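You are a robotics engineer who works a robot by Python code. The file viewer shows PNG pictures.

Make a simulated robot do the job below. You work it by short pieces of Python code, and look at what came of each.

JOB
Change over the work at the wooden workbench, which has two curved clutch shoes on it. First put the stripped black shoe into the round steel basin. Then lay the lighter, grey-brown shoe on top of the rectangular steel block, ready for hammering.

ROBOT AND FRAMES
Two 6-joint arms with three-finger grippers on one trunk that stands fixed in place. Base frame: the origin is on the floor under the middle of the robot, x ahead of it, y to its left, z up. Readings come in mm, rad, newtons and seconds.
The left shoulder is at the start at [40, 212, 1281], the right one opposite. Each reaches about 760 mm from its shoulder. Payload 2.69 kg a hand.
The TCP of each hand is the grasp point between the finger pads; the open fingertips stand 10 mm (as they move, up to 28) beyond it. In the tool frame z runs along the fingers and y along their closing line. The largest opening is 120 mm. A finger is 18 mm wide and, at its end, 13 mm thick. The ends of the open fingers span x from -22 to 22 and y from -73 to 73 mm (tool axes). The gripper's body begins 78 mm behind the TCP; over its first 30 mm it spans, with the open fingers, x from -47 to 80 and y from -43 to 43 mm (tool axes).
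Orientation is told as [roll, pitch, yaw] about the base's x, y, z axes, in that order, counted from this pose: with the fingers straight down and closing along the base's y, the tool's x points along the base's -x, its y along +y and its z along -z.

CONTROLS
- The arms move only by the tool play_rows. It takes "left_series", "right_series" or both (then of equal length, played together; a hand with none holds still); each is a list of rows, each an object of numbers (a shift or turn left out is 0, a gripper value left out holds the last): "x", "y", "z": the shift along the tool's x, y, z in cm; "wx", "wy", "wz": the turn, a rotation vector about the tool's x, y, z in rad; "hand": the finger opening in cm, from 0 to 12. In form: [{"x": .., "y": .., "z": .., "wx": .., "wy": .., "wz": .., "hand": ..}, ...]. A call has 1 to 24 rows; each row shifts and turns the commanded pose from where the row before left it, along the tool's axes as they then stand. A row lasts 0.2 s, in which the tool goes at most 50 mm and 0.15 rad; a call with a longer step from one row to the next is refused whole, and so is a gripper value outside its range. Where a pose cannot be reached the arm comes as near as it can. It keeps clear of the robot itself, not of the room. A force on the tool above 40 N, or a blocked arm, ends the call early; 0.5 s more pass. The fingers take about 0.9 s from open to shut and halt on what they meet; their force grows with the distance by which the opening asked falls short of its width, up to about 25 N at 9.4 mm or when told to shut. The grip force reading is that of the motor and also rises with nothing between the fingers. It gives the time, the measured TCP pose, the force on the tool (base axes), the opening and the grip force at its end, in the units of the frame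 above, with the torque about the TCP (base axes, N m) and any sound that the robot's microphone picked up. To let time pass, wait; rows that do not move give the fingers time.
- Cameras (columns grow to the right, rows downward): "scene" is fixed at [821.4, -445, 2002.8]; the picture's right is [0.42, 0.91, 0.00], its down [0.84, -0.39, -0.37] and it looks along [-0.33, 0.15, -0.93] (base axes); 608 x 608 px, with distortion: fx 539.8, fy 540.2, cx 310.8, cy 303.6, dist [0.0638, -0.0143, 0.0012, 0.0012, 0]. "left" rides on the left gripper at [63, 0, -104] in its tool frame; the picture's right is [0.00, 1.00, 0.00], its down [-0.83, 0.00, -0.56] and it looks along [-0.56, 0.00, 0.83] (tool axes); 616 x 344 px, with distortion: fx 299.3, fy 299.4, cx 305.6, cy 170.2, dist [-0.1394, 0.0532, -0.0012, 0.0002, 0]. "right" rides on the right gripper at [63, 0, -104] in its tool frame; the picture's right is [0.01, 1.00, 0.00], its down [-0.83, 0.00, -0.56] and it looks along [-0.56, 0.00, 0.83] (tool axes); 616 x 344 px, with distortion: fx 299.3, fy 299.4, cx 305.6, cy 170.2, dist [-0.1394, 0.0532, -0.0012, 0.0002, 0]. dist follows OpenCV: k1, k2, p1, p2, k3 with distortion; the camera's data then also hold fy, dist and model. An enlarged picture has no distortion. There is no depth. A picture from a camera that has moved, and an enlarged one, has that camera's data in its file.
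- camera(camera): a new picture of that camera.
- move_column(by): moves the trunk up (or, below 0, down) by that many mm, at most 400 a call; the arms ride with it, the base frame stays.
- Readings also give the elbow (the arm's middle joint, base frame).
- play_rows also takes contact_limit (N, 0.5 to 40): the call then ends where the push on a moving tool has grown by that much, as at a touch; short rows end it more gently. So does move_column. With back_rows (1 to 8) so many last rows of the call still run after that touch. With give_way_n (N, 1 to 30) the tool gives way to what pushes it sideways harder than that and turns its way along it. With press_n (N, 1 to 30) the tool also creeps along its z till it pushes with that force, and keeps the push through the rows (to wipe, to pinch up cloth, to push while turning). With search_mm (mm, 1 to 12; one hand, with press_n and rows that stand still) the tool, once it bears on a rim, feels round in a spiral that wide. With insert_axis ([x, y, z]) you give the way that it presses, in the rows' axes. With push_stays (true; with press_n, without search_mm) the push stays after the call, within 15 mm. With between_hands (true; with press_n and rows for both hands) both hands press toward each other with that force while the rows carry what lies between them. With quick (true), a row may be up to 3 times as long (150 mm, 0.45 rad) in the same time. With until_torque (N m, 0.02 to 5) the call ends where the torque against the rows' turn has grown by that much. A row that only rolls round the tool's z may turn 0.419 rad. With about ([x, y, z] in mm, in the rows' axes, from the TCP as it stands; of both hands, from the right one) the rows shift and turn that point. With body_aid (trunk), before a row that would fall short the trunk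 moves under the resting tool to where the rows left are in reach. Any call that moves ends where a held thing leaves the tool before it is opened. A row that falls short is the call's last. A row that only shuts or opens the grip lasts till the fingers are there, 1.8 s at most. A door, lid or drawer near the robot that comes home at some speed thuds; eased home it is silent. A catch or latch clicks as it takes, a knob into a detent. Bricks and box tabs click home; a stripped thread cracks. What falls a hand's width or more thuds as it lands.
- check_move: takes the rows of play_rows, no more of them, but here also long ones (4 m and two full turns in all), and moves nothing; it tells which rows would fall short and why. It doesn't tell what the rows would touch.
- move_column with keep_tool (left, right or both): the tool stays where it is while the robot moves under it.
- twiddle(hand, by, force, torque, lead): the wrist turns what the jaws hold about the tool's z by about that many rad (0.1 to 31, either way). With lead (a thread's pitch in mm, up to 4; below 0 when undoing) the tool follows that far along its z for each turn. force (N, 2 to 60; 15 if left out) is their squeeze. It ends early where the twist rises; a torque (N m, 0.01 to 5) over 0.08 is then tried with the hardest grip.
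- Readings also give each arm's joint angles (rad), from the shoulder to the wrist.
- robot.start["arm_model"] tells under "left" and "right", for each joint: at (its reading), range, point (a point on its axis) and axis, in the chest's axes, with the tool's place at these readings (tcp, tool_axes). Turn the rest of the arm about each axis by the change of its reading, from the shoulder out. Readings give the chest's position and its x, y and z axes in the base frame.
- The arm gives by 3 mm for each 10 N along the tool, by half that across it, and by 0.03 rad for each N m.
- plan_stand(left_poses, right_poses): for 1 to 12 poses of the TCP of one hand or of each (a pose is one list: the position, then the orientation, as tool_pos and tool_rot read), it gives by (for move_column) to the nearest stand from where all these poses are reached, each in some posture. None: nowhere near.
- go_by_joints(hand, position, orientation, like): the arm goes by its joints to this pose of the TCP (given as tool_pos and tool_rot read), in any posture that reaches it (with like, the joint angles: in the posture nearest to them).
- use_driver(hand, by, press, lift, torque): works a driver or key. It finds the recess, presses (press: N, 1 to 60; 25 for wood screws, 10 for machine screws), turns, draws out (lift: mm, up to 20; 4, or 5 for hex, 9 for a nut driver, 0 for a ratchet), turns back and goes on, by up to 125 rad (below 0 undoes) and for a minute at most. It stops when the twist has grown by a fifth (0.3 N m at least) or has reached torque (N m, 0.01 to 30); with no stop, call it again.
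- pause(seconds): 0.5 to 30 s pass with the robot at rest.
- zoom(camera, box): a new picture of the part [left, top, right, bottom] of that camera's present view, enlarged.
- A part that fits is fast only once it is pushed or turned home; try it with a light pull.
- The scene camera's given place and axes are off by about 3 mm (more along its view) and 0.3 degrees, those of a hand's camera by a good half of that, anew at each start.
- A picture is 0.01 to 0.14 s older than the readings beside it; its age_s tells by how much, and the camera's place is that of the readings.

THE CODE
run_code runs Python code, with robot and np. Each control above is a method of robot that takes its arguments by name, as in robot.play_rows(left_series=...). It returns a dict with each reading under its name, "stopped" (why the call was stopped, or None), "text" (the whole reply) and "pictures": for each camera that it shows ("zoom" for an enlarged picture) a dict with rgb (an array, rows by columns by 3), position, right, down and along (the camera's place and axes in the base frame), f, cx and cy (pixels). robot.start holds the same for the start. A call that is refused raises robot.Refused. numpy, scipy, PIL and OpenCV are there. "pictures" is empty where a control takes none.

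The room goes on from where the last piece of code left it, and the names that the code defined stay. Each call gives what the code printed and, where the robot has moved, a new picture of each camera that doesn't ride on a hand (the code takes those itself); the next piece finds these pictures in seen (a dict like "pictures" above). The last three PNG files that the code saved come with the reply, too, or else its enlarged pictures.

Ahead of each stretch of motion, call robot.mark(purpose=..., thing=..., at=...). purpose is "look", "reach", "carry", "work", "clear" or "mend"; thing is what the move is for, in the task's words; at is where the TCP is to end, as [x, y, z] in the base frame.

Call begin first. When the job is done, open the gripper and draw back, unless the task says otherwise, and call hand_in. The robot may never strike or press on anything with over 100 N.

Request:
begin()

```text
The code runs in /workdir/runs/start0.
t: 0.0
left_tool_pos: [553.1, 213.2, 1023.2]
left_tool_rot: [-0.001, 0.0, 0.001]
left_contact_force: [0.1, -0.3, -0.3]
left_torque: [-0.03, -0.04, -0.02]
left_grip_width: 120.1
left_gripper_force: 0.2
left_joint angles: [1.147, 0.0, 0.0, 0.787, 0.0, -1.932, 0.0]
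left_elbow: [316.3, 212.6, 1185.5]
right_tool_pos: [285.7, -415.2, 1230.7]
right_tool_rot: [0.0, -0.001, 0.0]
right_contact_force: [0.1, 0.3, 0.2]
right_torque: [-0.03, -0.03, 0.01]
right_grip_width: 120.2
right_gripper_force: 0.0
right_joint angles: [0.117, 2.175, 0.0, 1.878, 2.183, -1.511, 0.251]
right_elbow: [49.0, -453.1, 1448.5]
trunk travel left (down, up): [-408.0, 89.0]
chest position: [-0.3, -0.5, 1280.1]
chest axes: [[1.0, 0.0004, -0.0002], [-0.0004, 1.0, 0.0001], [0.0002, -0.0001, 1.0]]
at 0 s; pictures: scene
```

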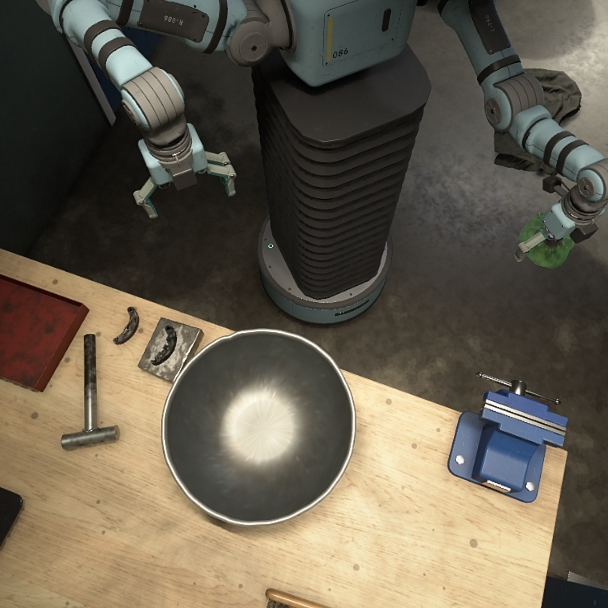

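```python
from PIL import Image
import json
def save(p,name,s=1):
    im=Image.fromarray(np.asarray(p['rgb']).astype(np.uint8))
    if s!=1: im=im.resize((int(im.width*s),int(im.height*s)),Image.LANCZOS)
    im.save(name)
z=robot.zoom(camera='scene',box=[100,290,210,400])
Z0=z['pictures']['zoom']
print({k:v for k,v in Z0.items() if k!='rgb'},Z0['rgb'].shape)
save(Z0,'z0.png')
r=robot.camera(camera='right'); R0=r['pictures']['right'];save(R0,'r0.png',2)
print({k:v for k,v in R0.items() if k!='rgb'})
l=robot.camera(camera='left'); L0=l['pictures']['left'];save(L0,'l0.png',2)
print(robot.start.keys()); print(robot.start['arm_model'])
```

```text
{'position': array([ 821.4, -445. , 2002.8]), 'right': array([0.4205, 0.9073, 0.    ]), 'down': array([ 0.8439, -0.3911, -0.3672]), 'along': array([-0.3331,  0.1544, -0.9301]), 'f': 2997.7, 'cx': 1163.6, 'cy': 75.4, 'age_s': 0.044} (608, 608, 3)
{'position': array([ 222.9, -415.4, 1335.9]), 'right': array([-6.9e-03,  1.0e+00,  2.0e-04]), 'down': array([0.8315, 0.0057, 0.5555]), 'along': array([ 0.5555,  0.004 , -0.8315]), 'f': 299.3, 'cx': 305.6, 'cy': 170.2, 'fy': 299.4, 'dist': array([-0.1394,  0.0532, -0.0012,  0.0002,  0.    ]), 'model': 'radial', 'age_s': 0.05}
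dict_keys(['stopped', 'text', 't', 'left_tool_pos', 'left_tool_rot', 'left_contact_force', 'left_torque', 'left_grip_width', 'left_gripper_force', 'left_joint angles', 'left_elbow', 'right_tool_pos', 'right_tool_rot', 'right_contact_force', 'right_torque', 'right_grip_width', 'right_gripper_force', 'right_joint angles', 'right_elbow', 'trunk travel left (down, up)', 'chest position', 'chest axes', 'pictures', 'arm_model'])
{'left': {'at': [1.14598, 0.0, 0.0, 0.78679, 0.0, -1.9326, 0.0], 'range': [[-1.15192, 2.96706], [-0.40143, 2.56563], [0.0, 0.0], [0.03491, 2.51327], [-2.86234, 2.86234], [-2.00713, 2.00713], [-3.00197, 3.00197]], 'point': [[39.8, 147.5, 0.1], [39.8, 212.2, 0.1], [119.9, 212.2, -36.1], [318.3, 212.2, -95.4], [399.6, 212.2, -94.3], [551.5, 212.2, -36.7], [551.5, 212.2, -91.7]], 'axis': [[0.0, -1.0, 0.0001], [0.4119, 0.0001, 0.9112], [0.0, 0.0, 0.0], [0.0, -1.0, 0.0001], [-0.9351, 0.0, -0.3543], [0.0, -1.0, 0.0001], [-0.0003, 0.0001, 1.0]], 'slides': [False, False, False, False, False, False, False], 'tcp': [551.5, 212.2, -257.1], 'tool_axes': [[-1.0, 0.0, -0.0003], [0.0, 1.0, -0.0001], [0.0003, -0.0001, -1.0]]}, 'right': {'at': [0.11694, 2.17555, 0.0, 1.87797, 2.18271, -1.51111, 0.2515], 'range': [[-1.15192, 2.96706], [-0.40143, 2.56563], [0.0, 0.0], [0.03491, 2.51327], [-2.86234, 2.86234], [-2.00713, 2.00713], [-3.00197, 3.00197]], 'point': [[39.8, -147.2, 0.1], [39.8, -211.9, 0.1], [33.9, -284.2, 49.8], [47.8, -453.0, 168.9], [128.3, -455.7, 180.3], [285.3, -415.3, 170.6], [285.3, -415.3, 115.6]], 'axis': [[0.0, -1.0, 0.0001], [-0.9932, 0.0, -0.1168], [0.0, 0.0, 0.0], [-0.0961, 0.5686, 0.817], [0.9667, 0.2488, -0.0595], [0.2493, -0.9684, 0.0003], [0.0002, -0.0002, -1.0]], 'slides': [False, False, False, False, False, False, False], 'tcp': [285.4, -415.4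, -49.8], 'tool_axes': [[-1.0, -0.0004, -0.0002], [-0.0004, 1.0, -0.0002], [0.0002, -0.0002, -1.0]]}}
at 0 s; pictures: z0.png, r0.png, l0.png
```

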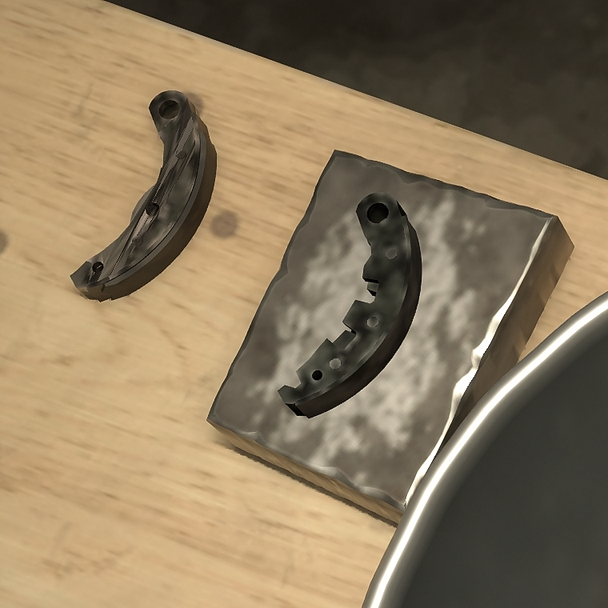

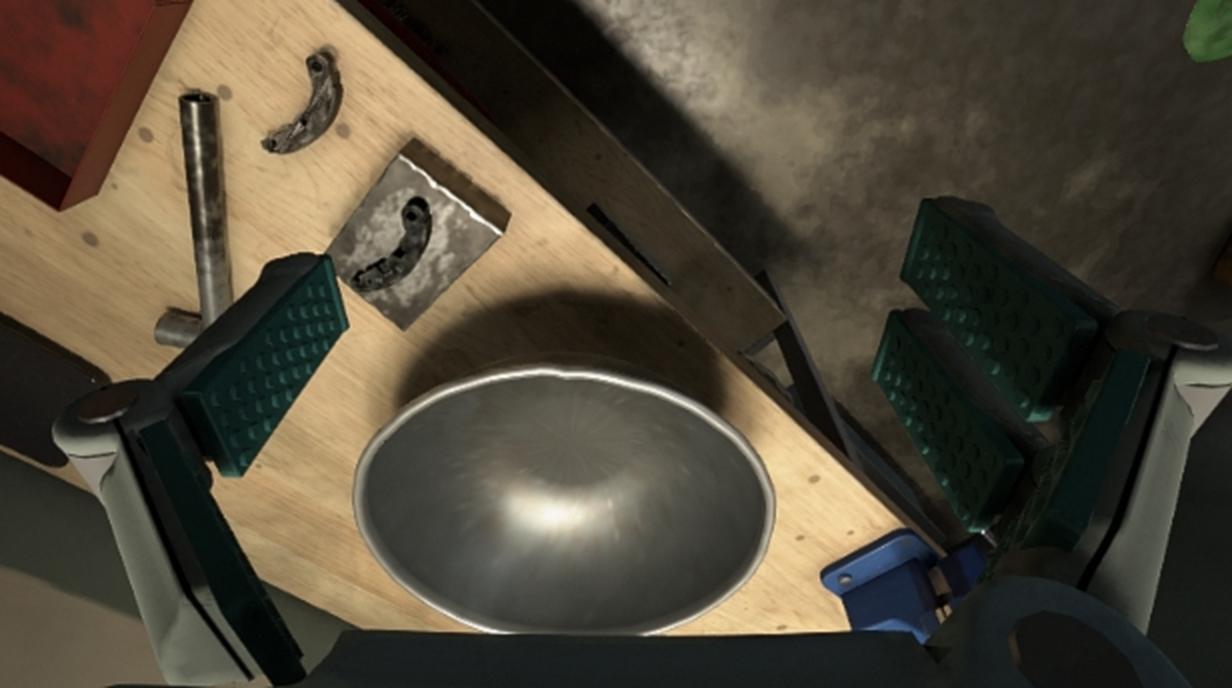

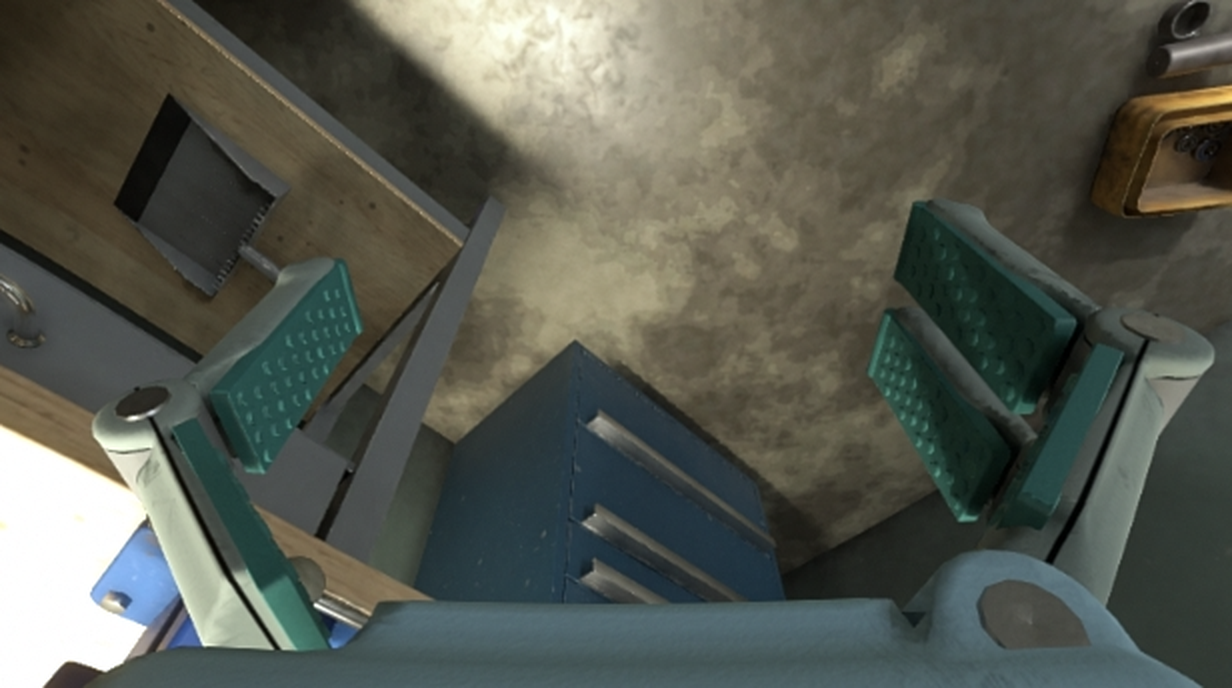

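```python
z=robot.zoom(camera='right',box=[115,10,275,170])
RZ=z['pictures']['zoom']; print({k:v for k,v in RZ.items() if k!='rgb'},RZ['rgb'].shape)
save(RZ,'rz.png',2); save(Z0,'z0.png',2)
S0=robot.camera(camera='scene')['pictures']['scene']; save(S0,'s0.png',2)
print({k:v for k,v in S0.items() if k!='rgb'})
```

```text
{'position': array([ 222.9, -415.4, 1335.9]), 'right': array([-6.9e-03,  1.0e+00,  2.0e-04]), 'down': array([0.8315, 0.0057, 0.5555]), 'along': array([ 0.5555,  0.004 , -0.8315]), 'f': 598.8, 'cx': 545.2, 'cy': 346.4, 'age_s': 0.05} (346, 616, 3)
{'position': array([ 821.4, -445. , 2002.8]), 'right': array([0.4205, 0.9073, 0.    ]), 'down': array([ 0.8439, -0.3911, -0.3672]), 'along': array([-0.3331,  0.1544, -0.9301]), 'f': 539.8, 'cx': 310.8, 'cy': 303.6, 'fy': 540.2, 'dist': array([ 0.0638, -0.0143,  0.0012,  0.0012,  0.    ]), 'model': 'radial', 'age_s': 0.044}
at 0 s; pictures: rz.png, z0.png, s0.png
```

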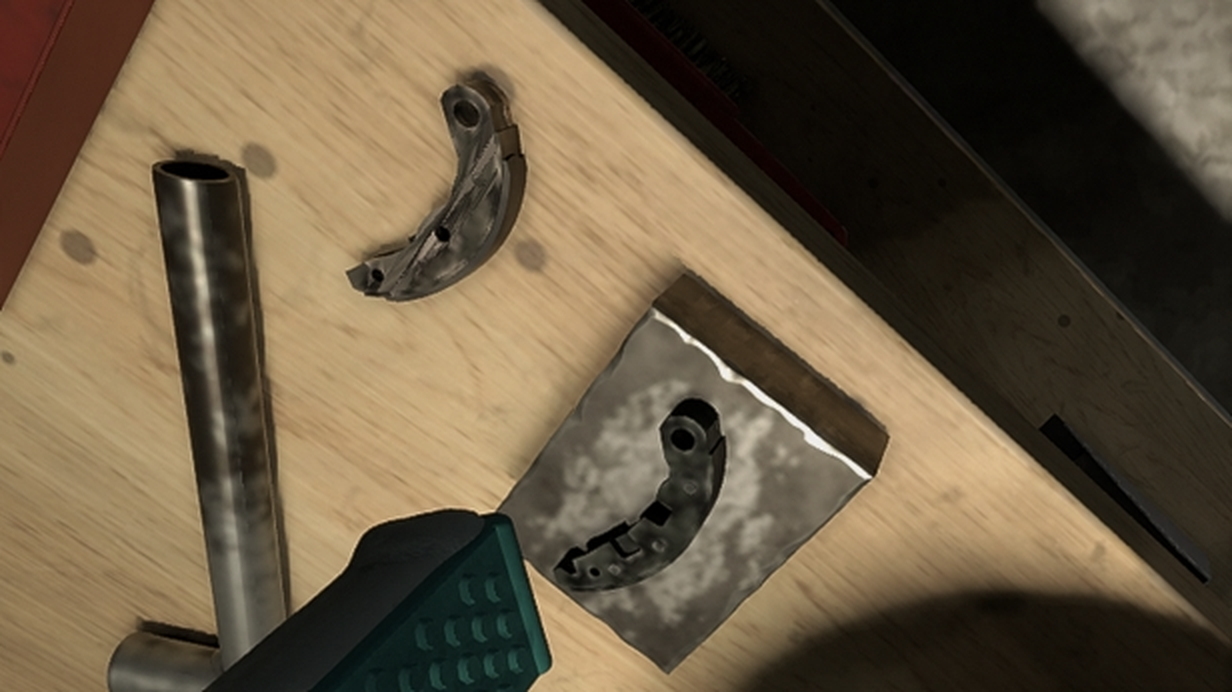

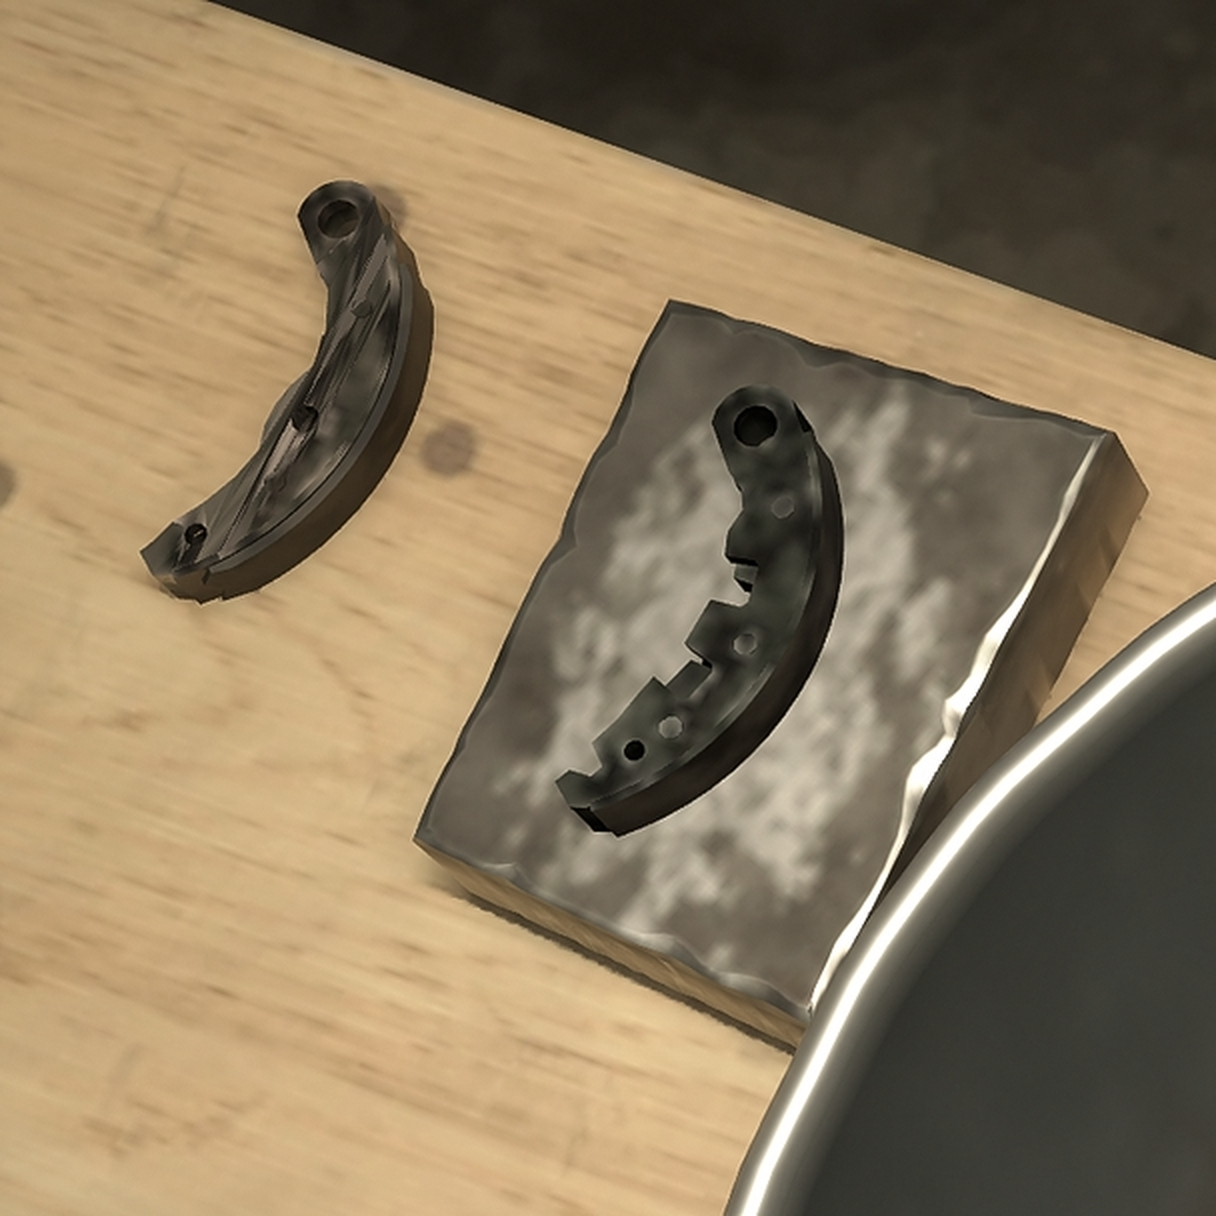

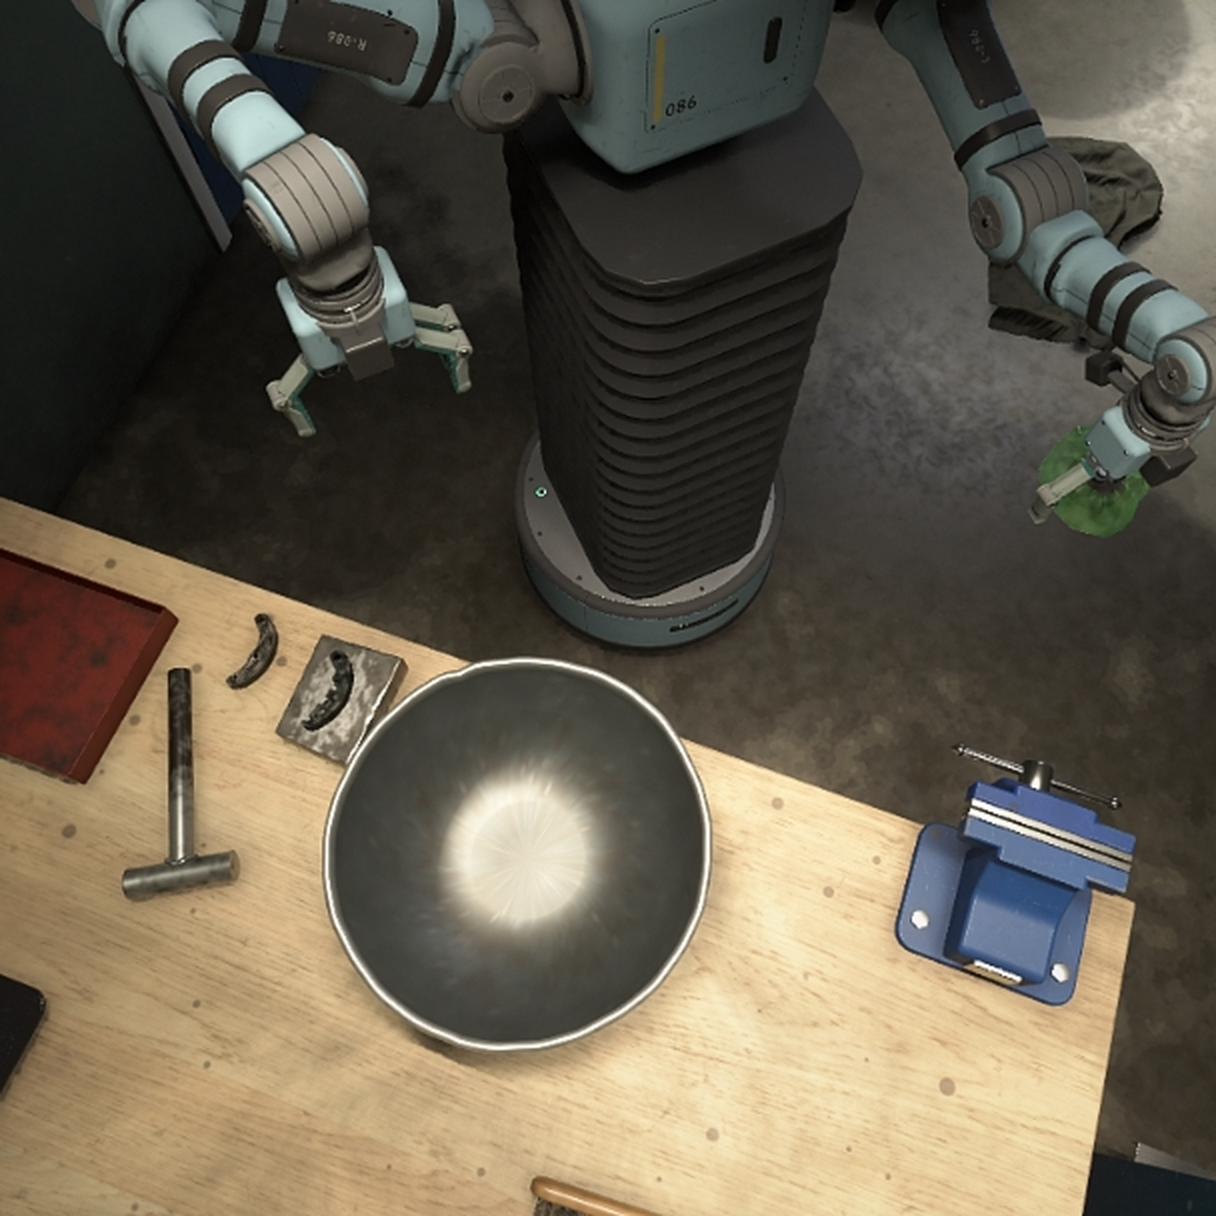

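```python
import cv2
from scipy.spatial.transform import Rotation as Rot
from scipy.optimize import least_squares
def ray(p,u,v,s=1):
    u=(u+0.5)/s-0.5; v=(v+0.5)/s-0.5
    fy=p.get('fy',p['f'])
    if 'dist' in p:
        K=np.array([[p['f'],0,p['cx']],[0,fy,p['cy']],[0,0,1]])
        x,y=cv2.undistortPointsIter(np.array([[[u,v]]],float),K,np.array(p['dist'],float),None,None,(3,100,1e-9))[0,0]
    else: x,y=(u-p['cx'])/p['f'],(v-p['cy'])/fy
    d=x*np.array(p['right'])+y*np.array(p['down'])+np.array(p['along'])
    return np.array(p['position'],float),d/np.linalg.norm(d)
def proj(p,P,s=1):
    P=np.atleast_2d(P)-np.array(p['position'])
    C=np.stack([P@p['right'],P@p['down'],P@p['along']],1)
    fy=p.get('fy',p['f'])
    K=np.array([[p['f'],0,p['cx']],[0,fy,p['cy']],[0,0,1]])
    uv=cv2.projectPoints(C,np.zeros(3),np.zeros(3),K,np.array(p.get('dist',np.zeros(5)),float))[0][:,0]
    return (uv+0.5)*s-0.5
def tri(*rs):
    A=np.zeros((3,3));b=np.zeros(3)
    for o,d in rs:
        M=np.eye(3)-np.outer(d,d);A+=M;b+=M@o
    X=np.linalg.solve(A,b)
    return X,[np.linalg.norm(np.cross(X-o,d)) for o,d in rs]
def onz(r,z):
    o,d=r; return o+d*(z-o[2])/d[2]
np.set_printoptions(precision=1,suppress=True)
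pairs={'g_hole':((338,217),(466,113)),'g_mid':((304,415),(442,234)),'g_end':((195,534),(376,274)),'g_tip':((141,552),(346,272)),
'b_hole':((755,425),(682,439)),'b_end':((634,750),(595,572)),'b_r1':((783,506),(690,486)),'b_r2':((745,643),(658,545)),'b_r3':((670,726),(615,568)),
'blk1':((669,300),(653,306)),'blk2':((1112,431),(873,478)),'blk3':((808,1018),(668,673)),'blk2b':((1149,492),(889,436)),
'knot':((449,447),(530,255))}
T={}
for k,(a,b) in pairs.items():
    X,e=tri(ray(Z0,*a,2),ray(RZ,*b,2));T[k]=X;print(k,X,np.array(e))
for k,(a,b) in {'knotA':((777,803),(814,479)),'knotB':((828,891),(800,538)),'knotC':((68,831),(90,239)),'knotD':((876,860),(852,532)),'bolt':((920,918),(846,579))}.items():
    X,e=tri(ray(S0,*a,2),ray(R0,*b,2));T[k]=X;print(k,X,np.array(e))
rimS=[(520,659),(326,860),(710,845),(520,1048),(385,720),(650,704),(655,988),(382,995)]
rimR=[(555,373),(356,497),(772,508),(420,402),(700,408),(420,601),(715,598)]
def res(q):
    return [np.linalg.norm(onz(ray(p,*u,2),q[2])[:2]-q[:2])-q[3] for p,U in((S0,rimS),(R0,rimR)) for u in U]
s=least_squares(res,[600,-450,900,170]);print(s.x,np.array(s.fun))
```

```text
g_hole [ 282.  -618.7  912.1] [2.9 2.9]
g_mid [ 319.  -636.8  913.6] [3.1 3.1]
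g_end [ 332.7 -663.6  912.6] [2.7 2.7]
g_tip [ 332.  -673.9  912.6] [2.9 2.9]
b_hole [ 374.9 -554.1  955.8] [3.2 3.2]
b_end [ 424.9 -594.4  956.5] [3.4 3.4]
b_r1 [ 391.9 -554.6  955.8] [3.3 3.3]
b_r2 [ 414.1 -569.6  956.5] [3.2 3.2]
b_r3 [ 423.3 -587.   956.4] [3.4 3.4]
blk1 [ 336.3 -562.5  936.4] [3.4 3.4]
blk2 [ 396.3 -495.3  938.5] [3.5 3.5]
blk3 [ 479.  -584.2  939.1] [3.9 3.9]
blk2b [ 395.7 -495.   900.2] [3.6 3.6]
knot [ 329.7 -616.   897.7] [3.1 3.1]
knotA [ 686.3 -203.9  903. ] [5.3 5.3]
knotB [ 783.8 -199.4  903.8] [5.3 5.3]
knotC [ 412.7 -862.9  899.2] [3.5 3.5]
knotD [ 776.7 -140.   902.7] [6.5 6.5]
bolt [ 842.2 -135.3  921.3] [5.6 5.6]
[ 633.3 -457.1 1016.   172.5] [-1.5  3.1 -3.2  0.   0.5 -1.   0.1  1.5 -1.7 -3.6  5.2 -2.   3.3  1.4
 -2. ]
at 0 s; pictures: none, as the robot has not moved
```

```python
AM=robot.start['arm_model']['right']
def fk(q):
    R=np.eye(3);t=np.zeros(3);pts=[]
    for i in range(7):
        p=np.array(AM['point'][i]);a=np.array(AM['axis'][i])
        pts.append(R@p+t)
        if np.linalg.norm(a)<.5: continue
        Ri=Rot.from_rotvec(a/np.linalg.norm(a)*(q[i]-AM['at'][i])).as_matrix()
        t=R@(p-Ri@p)+t;R=R@Ri
    return R@np.array(AM['tcp'])+t,R@np.array(AM['tool_axes']).T,pts
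RD=np.diag([-1.,1,-1])
def Rrpy(r): return Rot.from_euler('xyz',r).as_matrix()@RD
def rpy(R): return Rot.from_matrix(R@RD.T).as_euler('xyz')
idx=[0,1,3,4,5,6]
def ik(P,R,q0,cz):
    def f(x):
        q=np.zeros(7);q[idx]=x;p,r,_=fk(q)
        return np.r_[p+[0,0,cz]-P,200*Rot.from_matrix(r@R.T).as_rotvec()]
    rg=np.array(AM['range'])[idx]
    s=least_squares(f,np.clip(np.array(q0)[idx],rg[:,0]+1e-4,rg[:,1]-1e-4),bounds=(rg[:,0],rg[:,1]))
    q=np.zeros(7);q[idx]=s.x
    return q,np.linalg.norm(s.fun),fk(q)[2][3]+[0,0,cz]
d=np.radians
np.set_printoptions(precision=2,suppress=True)
for cz in (1280,1200,1150):
    q=AM['at'];print(cz)
    for P,r in [([350,-500,1080],[0,0,-25]),([400,-565,1030],[0,-8,-47]),([408,-570,970],[0,-8,-47]),([410,-572,970],[0,0,-47]),([420,-560,1080],[0,-10,-45]),([590,-440,1070],[0,-22,-22]),([603,-445,940],[0,-22,-22]),([315,-635,1000],[0,0,-50]),([315,-635,930],[0,0,-50])]:
        q,e,el=ik(np.array(P,float),Rrpy(d(r)),q,cz);print(P,r,q,round(e,1),el)
def ortho(p,x0,x1,y0,y1,z,s):
    xs=np.arange(x0,x1,1/s);ys=np.arange(y1,y0,-1/s)
    X,Y=np.meshgrid(xs,ys);uv=proj(p,np.stack([X.ravel(),Y.ravel(),np.full(X.size,z)],1)).astype(np.float32)
    im=cv2.remap(np.ascontiguousarray(p['rgb']).astype(np.uint8),uv[:,0].reshape(X.shape),uv[:,1].reshape(X.shape),cv2.INTER_CUBIC)
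    im=(255*(im/255.)**0.7).astype(np.uint8)
    st=20 if x1-x0<300 else 50
    for x in range(int(np.ceil(x0/st)*st),x1,st):
        u=int((x-x0)*s);im[:,u]=im[:,u]*.6+np.array([0,100,100]);cv2.putText(im,str(x),(u+2,12),0,.4,(255,255,0))
    for y in range(int(np.ceil((y0+1)/st)*st),y1,st):
        v=int((y1-y)*s);im[v]=im[v]*.6+np.array([0,100,100]);cv2.putText(im,str(y),(2,v-2),0,.4,(255,255,0))
    return im
Image.fromarray(np.hstack([ortho(p,330,490,-660,-490,956,4) for p in (Z0,RZ)])).save('a.png')
Image.fromarray(np.hstack([ortho(p,240,400,-740,-570,913,4) for p in (Z0,RZ)])).save('b.png')
BZ=robot.zoom(camera='scene',box=[150,318,368,536])['pictures']['zoom']
Image.fromarray(np.hstack([ortho(p,430,830,-660,-260,903,1.6) for p in (BZ,R0)])).save('c.png')
```

```text
1280
[350, -500, 1080] [0, 0, -25] [-0.48  2.08  0.    1.53  2.1  -1.11  0.4 ] 0.0 [ 131.12 -467.33 1394.58]
[400, -565, 1030] [0, -8, -47] [-0.9   2.21  0.    1.17  2.4  -0.83  0.48] 0.0 [ 193.23 -447.44 1367.64]
[408, -570, 970] [0, -8, -47] [-1.15  2.26  0.    1.06  2.64 -0.69  0.34] 3.1 [ 222.26 -437.27 1331.11]
[410, -572, 970] [0, 0, -47] [-1.15  2.26  0.    1.01  2.72 -0.81  0.26] 22.2 [ 221.5  -437.96 1330.78]
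[420, -560, 1080] [0, -10, -45] [-0.8   2.26  0.    1.15  2.4  -0.92  0.47] 0.0 [ 192.68 -438.01 1390.48]
[590, -440, 1070] [0, -22, -22] [-1.    2.57  0.    1.17  2.86 -0.44  0.02] 42.9 [ 261.88 -371.51 1389.14]
[603, -445, 940] [0, -22, -22] [-1.15  2.57  0.    1.3   2.86 -0.14  0.04] 84.8 [ 275.63 -371.51 1354.88]
[315, -635, 1000] [0, 0, -50] [-1.05  2.03  0.    0.85  2.6  -1.04  0.11] 0.0 [ 166.39 -474.62 1320.62]
[315, -635, 930] [0, 0, -50] [-1.15  2.    0.    1.01  2.61 -0.76  0.15] 20.3 [ 162.68 -478.33 1304.59]
1200
[350, -500, 1080] [0, 0, -25] [-0.32  2.16  0.    1.46  2.19 -1.31  0.34] 0.0 [ 118.27 -455.   1346.5 ]
[400, -565, 1030] [0, -8, -47] [-0.67  2.22  0.    1.16  2.33 -1.05  0.5 ] 0.0 [ 171.09 -446.11 1320.91]
[408, -570, 970] [0, -8, -47] [-0.89  2.23  0.    1.1   2.45 -0.9   0.43] 0.0 [ 197.24 -442.93 1292.43]
[410, -572, 970] [0, 0, -47] [-1.13  2.31  0.    0.74  2.79 -1.17  0.19] 0.0 [ 230.52 -427.96 1260.34]
[420, -560, 1080] [0, -10, -45] [-0.65  2.31  0.    1.07  2.4  -1.14  0.43] 0.0 [ 180.24 -429.36 1340.36]
[590, -440, 1070] [0, -22, -22] [-0.86  2.57  0.    1.1   2.86 -0.64  0.  ] 44.5 [ 244.08 -371.51 1339.67]
[603, -445, 940] [0, -22, -22] [-1.11  2.57  0.    1.19  2.86 -0.29  0.03] 56.1 [ 272.04 -371.51 1285.37]
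[315, -635, 1000] [0, 0, -50] [-0.71  2.    0.    0.88  2.34 -1.26  0.22] 0.0 [ 141.16 -477.99 1274.99]
[315, -635, 930] [0, 0, -50] [-1.    2.02  0.    0.86  2.55 -1.07  0.14] 0.0 [ 162.09 -475.78 1245.9 ]
1150
[350, -500, 1080] [0, 0, -25] [-0.28  2.25  0.    1.36  2.28 -1.42  0.27] 0.0 [ 117.64 -440.54 1318.47]
[400, -565, 1030] [0, -8, -47] [-0.59  2.26  0.    1.1   2.35 -1.19  0.47] 0.0 [ 165.94 -438.84 1288.93]
[408, -570, 970] [0, -8, -47] [-0.76  2.24  0.    1.09  2.4  -1.03  0.44] 0.0 [ 184.75 -441.63 1263.66]
[410, -572, 970] [0, 0, -47] [-1.01  2.32  0.    0.72  2.72 -1.29  0.21] 0.0 [ 223.24 -426.63 1233.31]
[420, -560, 1080] [0, -10, -45] [-0.61  2.36  0.    0.95  2.46 -1.28  0.37] 0.0 [ 181.48 -418.6  1304.66]
[590, -440, 1070] [0, -22, -22] [-0.78  2.57  0.    1.06  2.86 -0.75 -0.01] 50.1 [ 231.61 -371.5  1306.38]
[603, -445, 940] [0, -22, -22] [-1.02  2.57  0.    1.15  2.86 -0.42  0.02] 50.4 [ 263.23 -371.51 1256.36]
[315, -635, 1000] [0, 0, -50] [-0.61  2.04  0.    0.83  2.31 -1.4   0.22] 0.0 [ 138.54 -473.16 1243.26]
[315, -635, 930] [0, 0, -50] [-0.78  2.    0.    0.89  2.38 -1.2   0.21] 0.0 [ 145.18 -478.43 1217.49]
at 0 s; pictures: a.png, b.png, c.png
```

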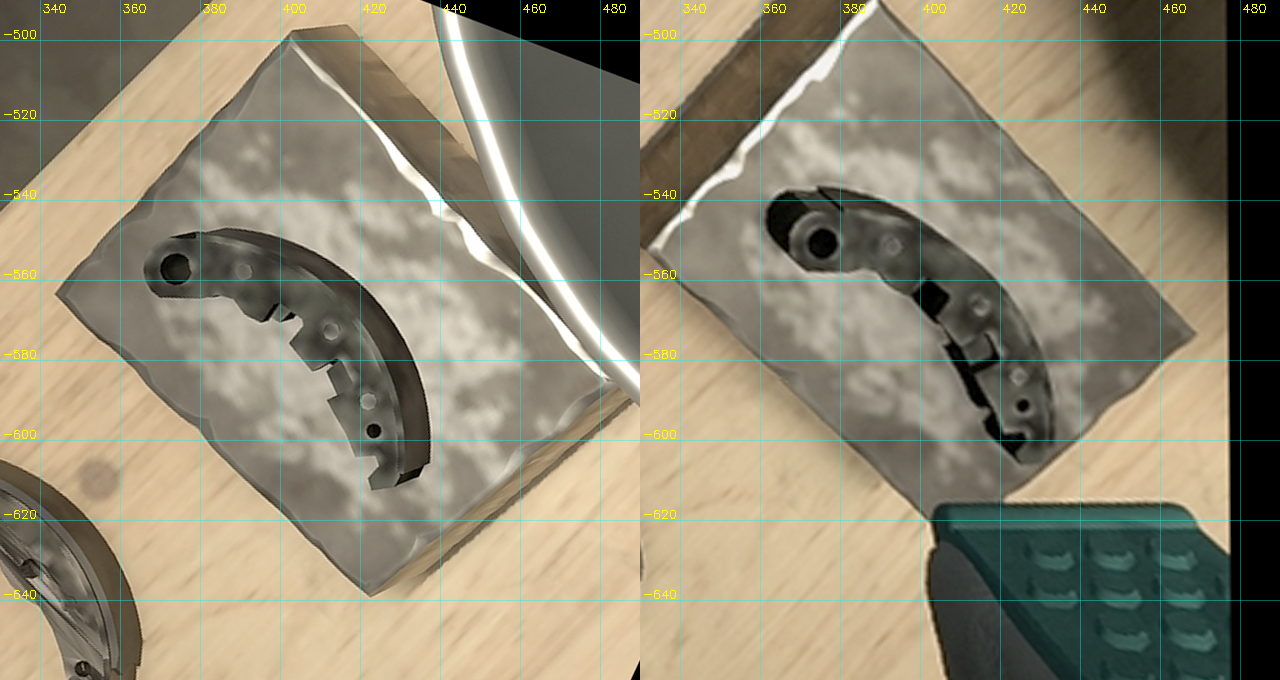

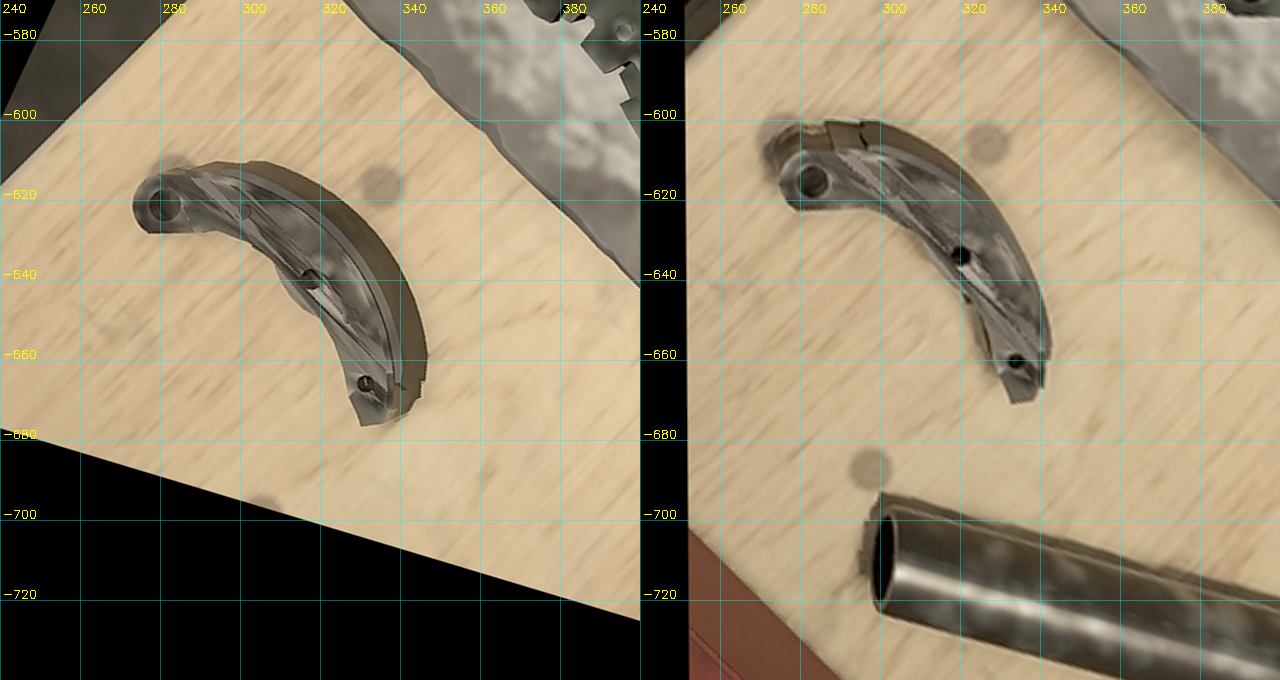

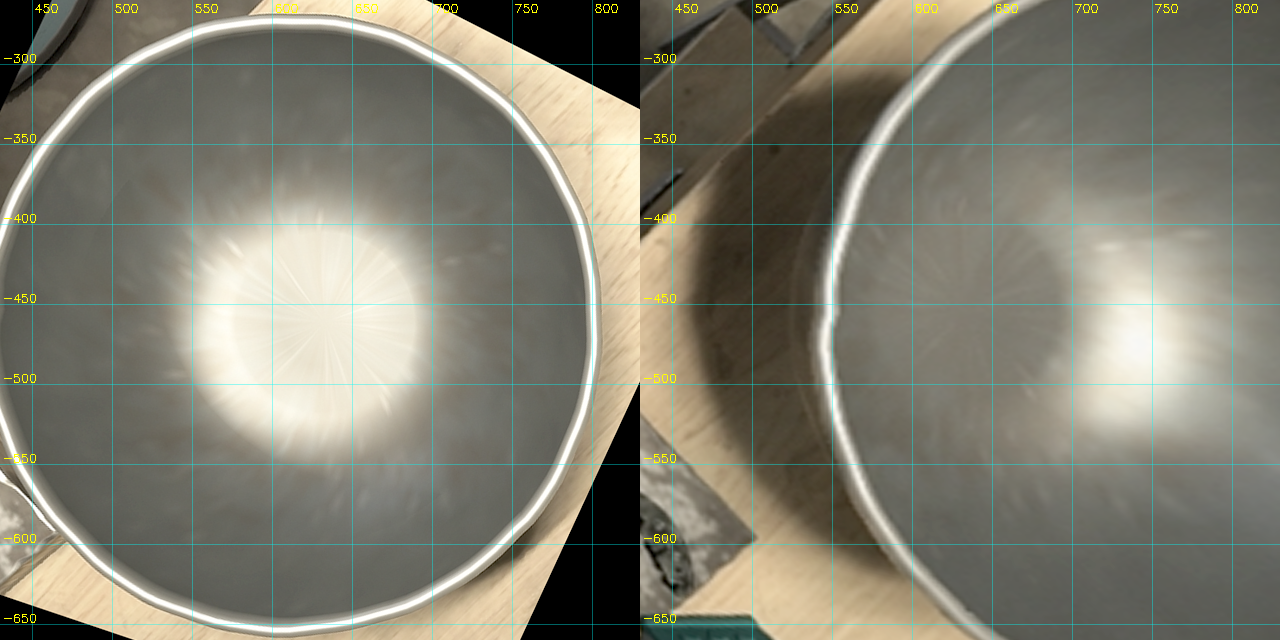

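```python
rng=np.random.default_rng(0)
def allik(P,R,cz,n=30):
    rg=np.array(AM['range']);out=[]
    for _ in range(n):
        q,e,el=ik(np.array(P,float),R,rng.uniform(rg[:,0],rg[:,1]),cz)
        if e<1 and not any(np.abs(q-o[0]).max()<.05 for o in out): out.append((q,el))
    return out
for cz in (1280,1170):
    print('cz',cz)
    for P,r in [([286,-415,1231],[0,0,0]),([410,-570,970],[0,0,-47]),([410,-570,970],[0,-8,-47]),([590,-440,1070],[0,-25,-22]),([603,-445,940],[0,-28,-22]),([315,-635,930],[0,0,-47])]:
        print(P,r)
        for q,el in allik(P,Rrpy(d(r)),cz,20): print('    ',q,el)
```

```text
cz 1280
[286, -415, 1231] [0, 0, 0]
     [ 0.11  2.18  0.    1.88 -0.95  1.51 -2.89] [  48.3  -451.91 1450.42]
     [ 0.11  2.18  0.    1.87  2.19 -1.51  0.25] [  48.32 -451.85 1450.5 ]
[410, -570, 970] [0, 0, -47]
     [ 0.93  0.8   0.    0.64 -2.7   1.72 -2.94] [ 221.27 -421.2  1180.35]
     [ 0.93  0.8   0.    0.64  0.44 -1.72  0.2 ] [ 221.27 -421.21 1180.38]
[410, -570, 970] [0, -8, -47]
     [ 0.67  0.86  0.    1.01  0.6  -1.7   0.38] [ 181.12 -433.71 1147.76]
     [ 0.67  0.86  0.    1.01 -2.54  1.7  -2.76] [ 181.13 -433.7  1147.73]
[590, -440, 1070] [0, -25, -22]
     [ 1.1   0.43  0.    0.91  0.17 -1.61  0.08] [ 289.88 -334.68 1184.85]
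[603, -445, 940] [0, -28, -22]
     [ 0.99  0.39  0.    0.57  0.18 -1.11  0.06] [ 282.14 -323.65 1155.72]
[315, -635, 930] [0, 0, -47]
     [ 0.6   1.02  0.    0.67  0.78 -1.58  0.09] [ 149.88 -460.99 1168.19]
cz 1170
[286, -415, 1231] [0, 0, 0]
     [ 0.07  2.49  0.    1.52  2.48 -1.68 -0.03] [  51.49 -390.7  1403.72]
[410, -570, 970] [0, 0, -47]
     [-1.04  2.31  0.    0.75 -0.41  1.23 -2.93] [ 224.56 -427.75 1247.3 ]
     [ 1.15  0.83  0.    0.75  0.34 -2.01  0.19] [ 231.89 -427.76 1113.59]
     [ 1.15  0.83  0.    0.75 -2.8   2.01 -2.95] [ 231.9  -427.75 1113.57]
     [-1.04  2.31  0.    0.75  2.73 -1.23  0.21] [ 224.6  -427.73 1247.27]
[410, -570, 970] [0, -8, -47]
     [-0.82  2.24  0.    1.09  2.43 -0.98  0.43] [ 191.51 -441.37 1275.04]
     [ 0.92  0.9   0.    1.09 -2.6   2.   -2.79] [ 201.54 -441.39 1081.44]
     [-0.82  2.24  0.    1.09 -0.71  0.98 -2.71] [ 191.47 -441.4  1275.04]
     [ 0.92  0.9   0.    1.09  0.54 -2.    0.35] [ 201.53 -441.41 1081.46]
[590, -440, 1070] [0, -25, -22]
     [ 1.39  0.41  0.    0.8   0.08 -1.77  0.02] [ 308.83 -329.9  1150.36]
[603, -445, 940] [0, -28, -22]
     [ 1.08  0.43  0.    0.86  0.17 -1.48  0.08] [ 287.89 -333.02 1067.79]
[315, -635, 930] [0, 0, -47]
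     [ 0.71  1.14  0.    0.88  0.8  -1.88  0.17] [ 141.2  -478.05 1095.47]
     [-0.86  2.    0.    0.89 -0.71  1.15 -3.  ] [ 150.47 -478.15 1229.68]
     [-0.86  2.    0.    0.88  2.43 -1.15  0.14] [ 150.85 -478.02 1229.56]
     [ 0.71  1.14  0.    0.88 -2.34  1.88 -2.97] [ 141.2  -478.04 1095.44]
at 0 s; pictures: none, as the robot has not moved
```

```python
Rg=Rrpy(d([0,-14,-43]))
G=np.array([407.5,-565,945.])   # fingertip centre
Ppre=G-Rg[:,2]*(28+75)
qp,e,el=ik(Ppre,Rg,[0.7,.86,0,1,.6,-1.7,.38],1280);print(Ppre,qp,e,el)
q0=np.array(AM['at'])
for s_ in np.linspace(0,1,11):
    p,R,pts=fk(q0+(qp-q0)*s_);print(p+[0,0,1280],R[:,2],pts[3]+[0,0,1280])
print('wall',onz(ray(S0,50,510,2),0),onz(ray(S0,215,255,2),0))
LZ=robot.zoom(camera='scene',box=[498,155,608,265])['pictures']['zoom']
im=cv2.resize(np.ascontiguousarray(LZ['rgb']).astype(np.uint8),None,fx=2,fy=2,interpolation=cv2.INTER_CUBIC);im=(255*(im/255.)**0.6).astype(np.uint8)
PL=np.array(robot.start['left_tool_pos']);RL=Rrpy(robot.start['left_tool_rot'])
for t in [(63,0,-104),(80,0,-104),(80,0,-125),(80,0,-78),(0,-60,10),(0,-73,10)]:
    u=proj(LZ,PL+RL@np.array(t),2)[0];cv2.circle(im,tuple(int(a) for a in u),3,(255,0,0),-1);cv2.putText(im,str(t),(int(u[0])+4,int(u[1])),0,.4,(255,255,0))
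Image.fromarray(im).save('a.png')
RB=robot.zoom(camera='right',box=[165,140,400,320])['pictures']['zoom']
Image.fromarray((255*(RB['rgb']/255.)**0.6).astype(np.uint8)).resize((1232,692),Image.LANCZOS).save('b.png')
```

```text
[ 389.28 -548.01 1044.94] [ 0.5   1.06  0.    1.48  0.87 -1.82  0.61] 1.2893720984422748e-13 [ 131.84 -468.15 1168.07]
[ 285.4 -415.4 1230.2] [ 0. -0. -1.] [  47.8 -453.  1448.9]
[ 296.53 -442.66 1221.35] [ 0.06 -0.02 -1.  ] [  45.69 -470.01 1421.63]
[ 307.31 -468.26 1209.97] [ 0.11 -0.04 -0.99] [  45.98 -483.83 1392.8 ]
[ 317.76 -491.65 1196.01] [ 0.16 -0.06 -0.99] [  48.77 -494.3  1362.92]
[ 327.93 -512.24 1179.51] [ 0.19 -0.08 -0.98] [  54.07 -501.27 1332.52]
[ 337.92 -529.46 1160.6 ] [ 0.21 -0.1  -0.97] [  61.85 -504.67 1302.13]
[ 347.86 -542.74 1139.58] [ 0.22 -0.12 -0.97] [  71.99 -504.46 1272.28]
[ 357.89 -551.58 1116.88] [ 0.23 -0.14 -0.96] [  84.33 -500.63 1243.49]
[ 368.1  -555.57 1093.07] [ 0.22 -0.15 -0.96] [  98.62 -493.23 1216.23]
[ 378.57 -554.42 1068.83] [ 0.2  -0.16 -0.97] [ 114.57 -482.36 1190.96]
[ 389.28 -548.01 1044.94] [ 0.18 -0.16 -0.97] [ 131.84 -468.15 1168.07]
wall [ -580.69 -1079.99     0.  ] [-1058.77  -586.77    -0.  ]
at 0 s; pictures: a.png, b.png
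```

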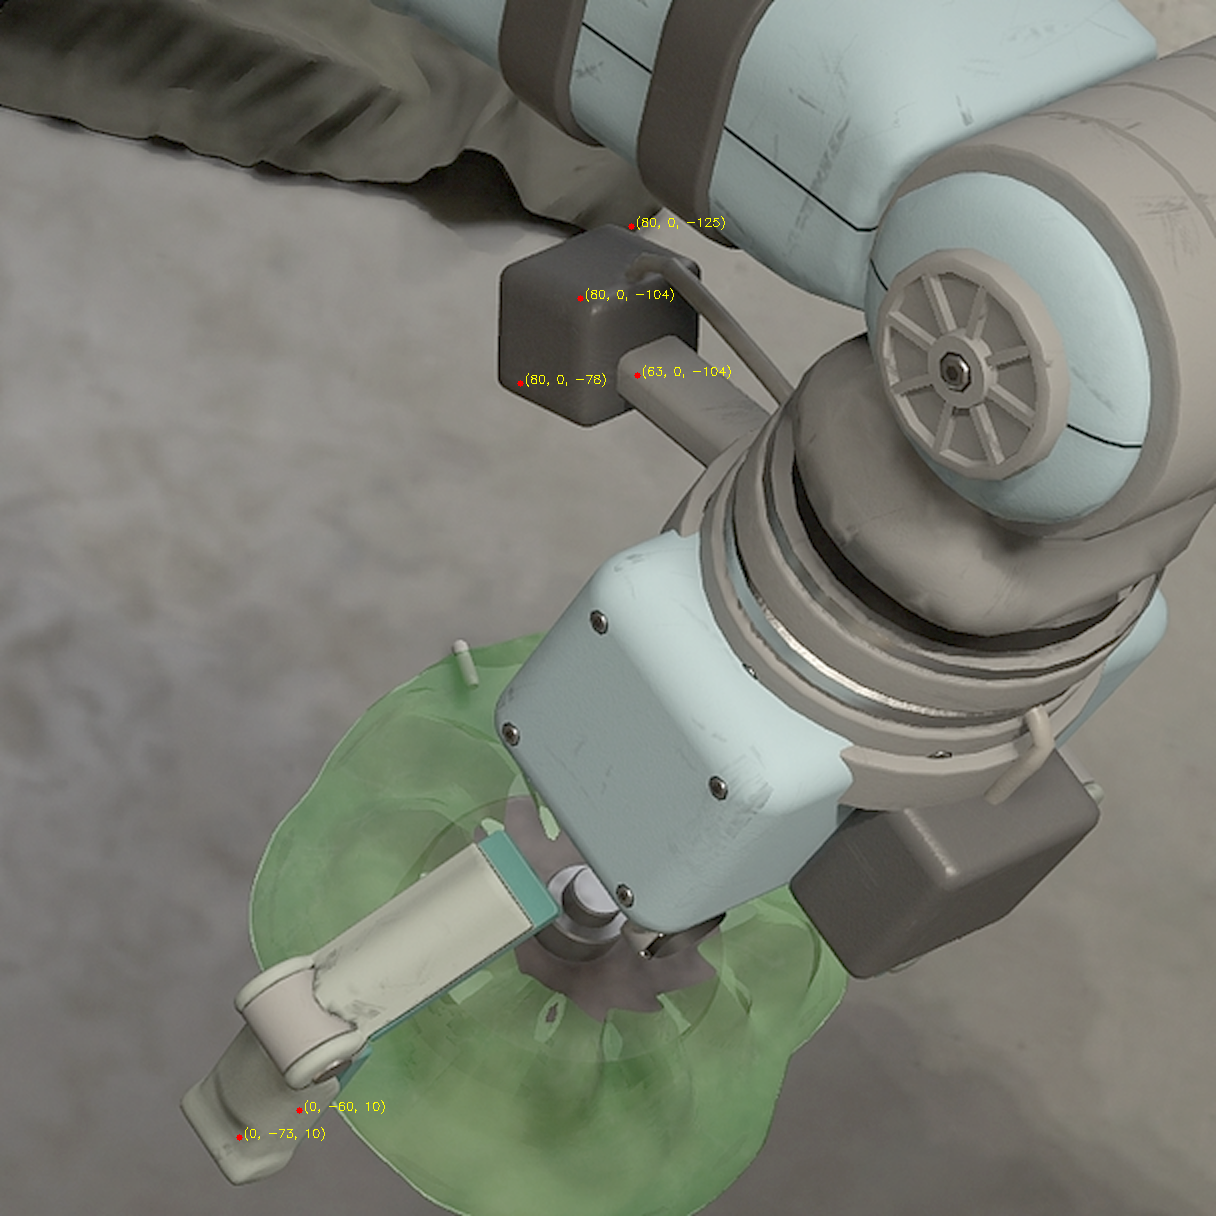

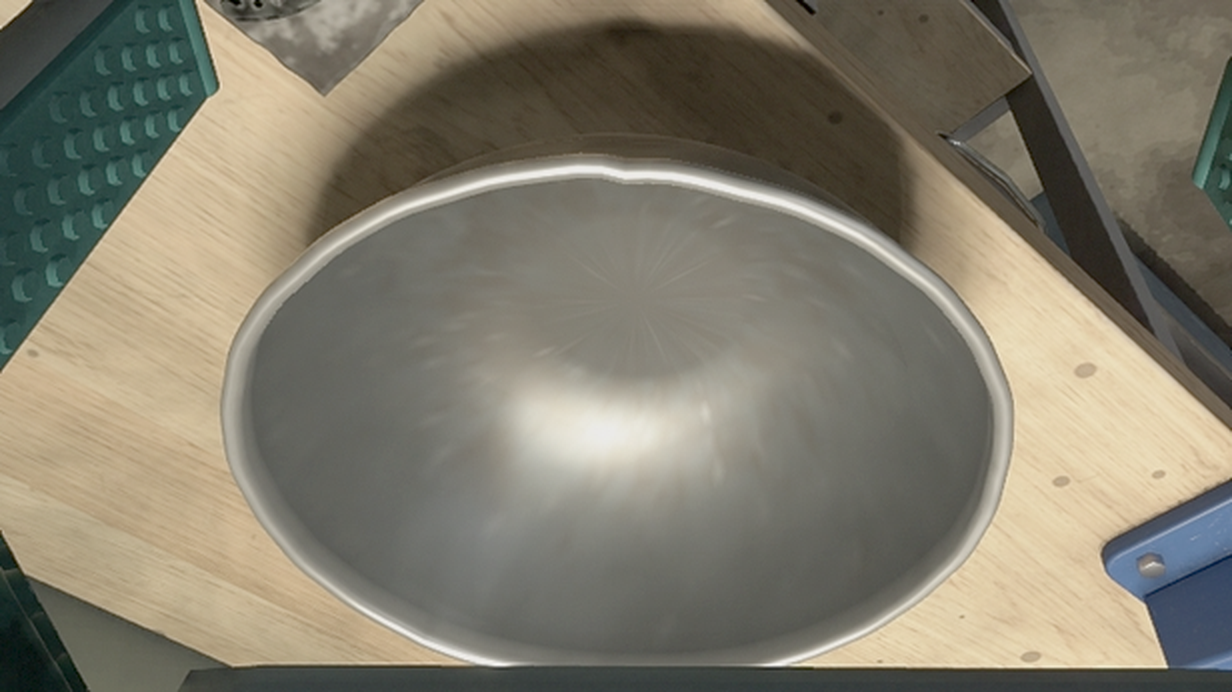

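```python
Ppre=G-Rg[:,2]*(28+90)
qp,e,el=ik(Ppre,Rg,qp,1280)
robot.mark(purpose='reach',thing='stripped black shoe',at=(G-Rg[:,2]*28).round(1).tolist())
st=robot.go_by_joints(hand='right',position=Ppre.tolist(),orientation=rpy(Rg).tolist(),like=qp.tolist())
print(Ppre,rpy(Rg));print(st['text'])
R1=robot.camera(camera='right')['pictures']['right'];save(R1,'r1.png',2)
u=proj(R1,np.array([402,-570,955.]))[0];print(u)
R1Z=robot.zoom(camera='right',box=[int(u[0]-140),int(u[1]-80),int(u[0]+140),int(u[1]+80)])['pictures']['zoom'];save(R1Z,'r1z.png',2)
```

```text
[ 386.62 -545.53 1059.49] [ 0.   -0.24 -0.75]
t: 2.0
left_tool_pos: [553.3, 213.0, 1023.0]
left_tool_rot: [-0.001, 0.0, 0.001]
left_contact_force: [0.0, -0.8, 0.7]
left_torque: [0.0, -0.02, 0.01]
left_grip_width: 120.1
left_gripper_force: 0.0
left_joint angles: [1.147, 0.0, 0.0, 0.785, 0.0, -1.932, 0.0]
left_elbow: [319.2, 212.8, 1184.6]
right_tool_pos: [386.3, -545.1, 1060.6]
right_tool_rot: [0.001, -0.244, -0.751]
right_contact_force: [-0.2, 0.2, -0.6]
right_torque: [-0.01, 0.01, -0.01]
right_grip_width: 120.2
right_gripper_force: 0.0
right_joint angles: [0.513, 1.082, 0.0, 1.508, 0.89, -1.861, 0.627]
right_elbow: [129.9, -472.4, 1172.7]
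trunk travel left (down, up): [-408.0, 89.0]
chest position: [-0.3, -0.5, 1280.1]
chest axes: [[1.0, 0.0001, -0.0001], [-0.0001, 1.0, 0.0001], [0.0001, -0.0001, 1.0]]
[294.27  80.95]
at 2 s; pictures: scene, r1.png, r1z.png
```

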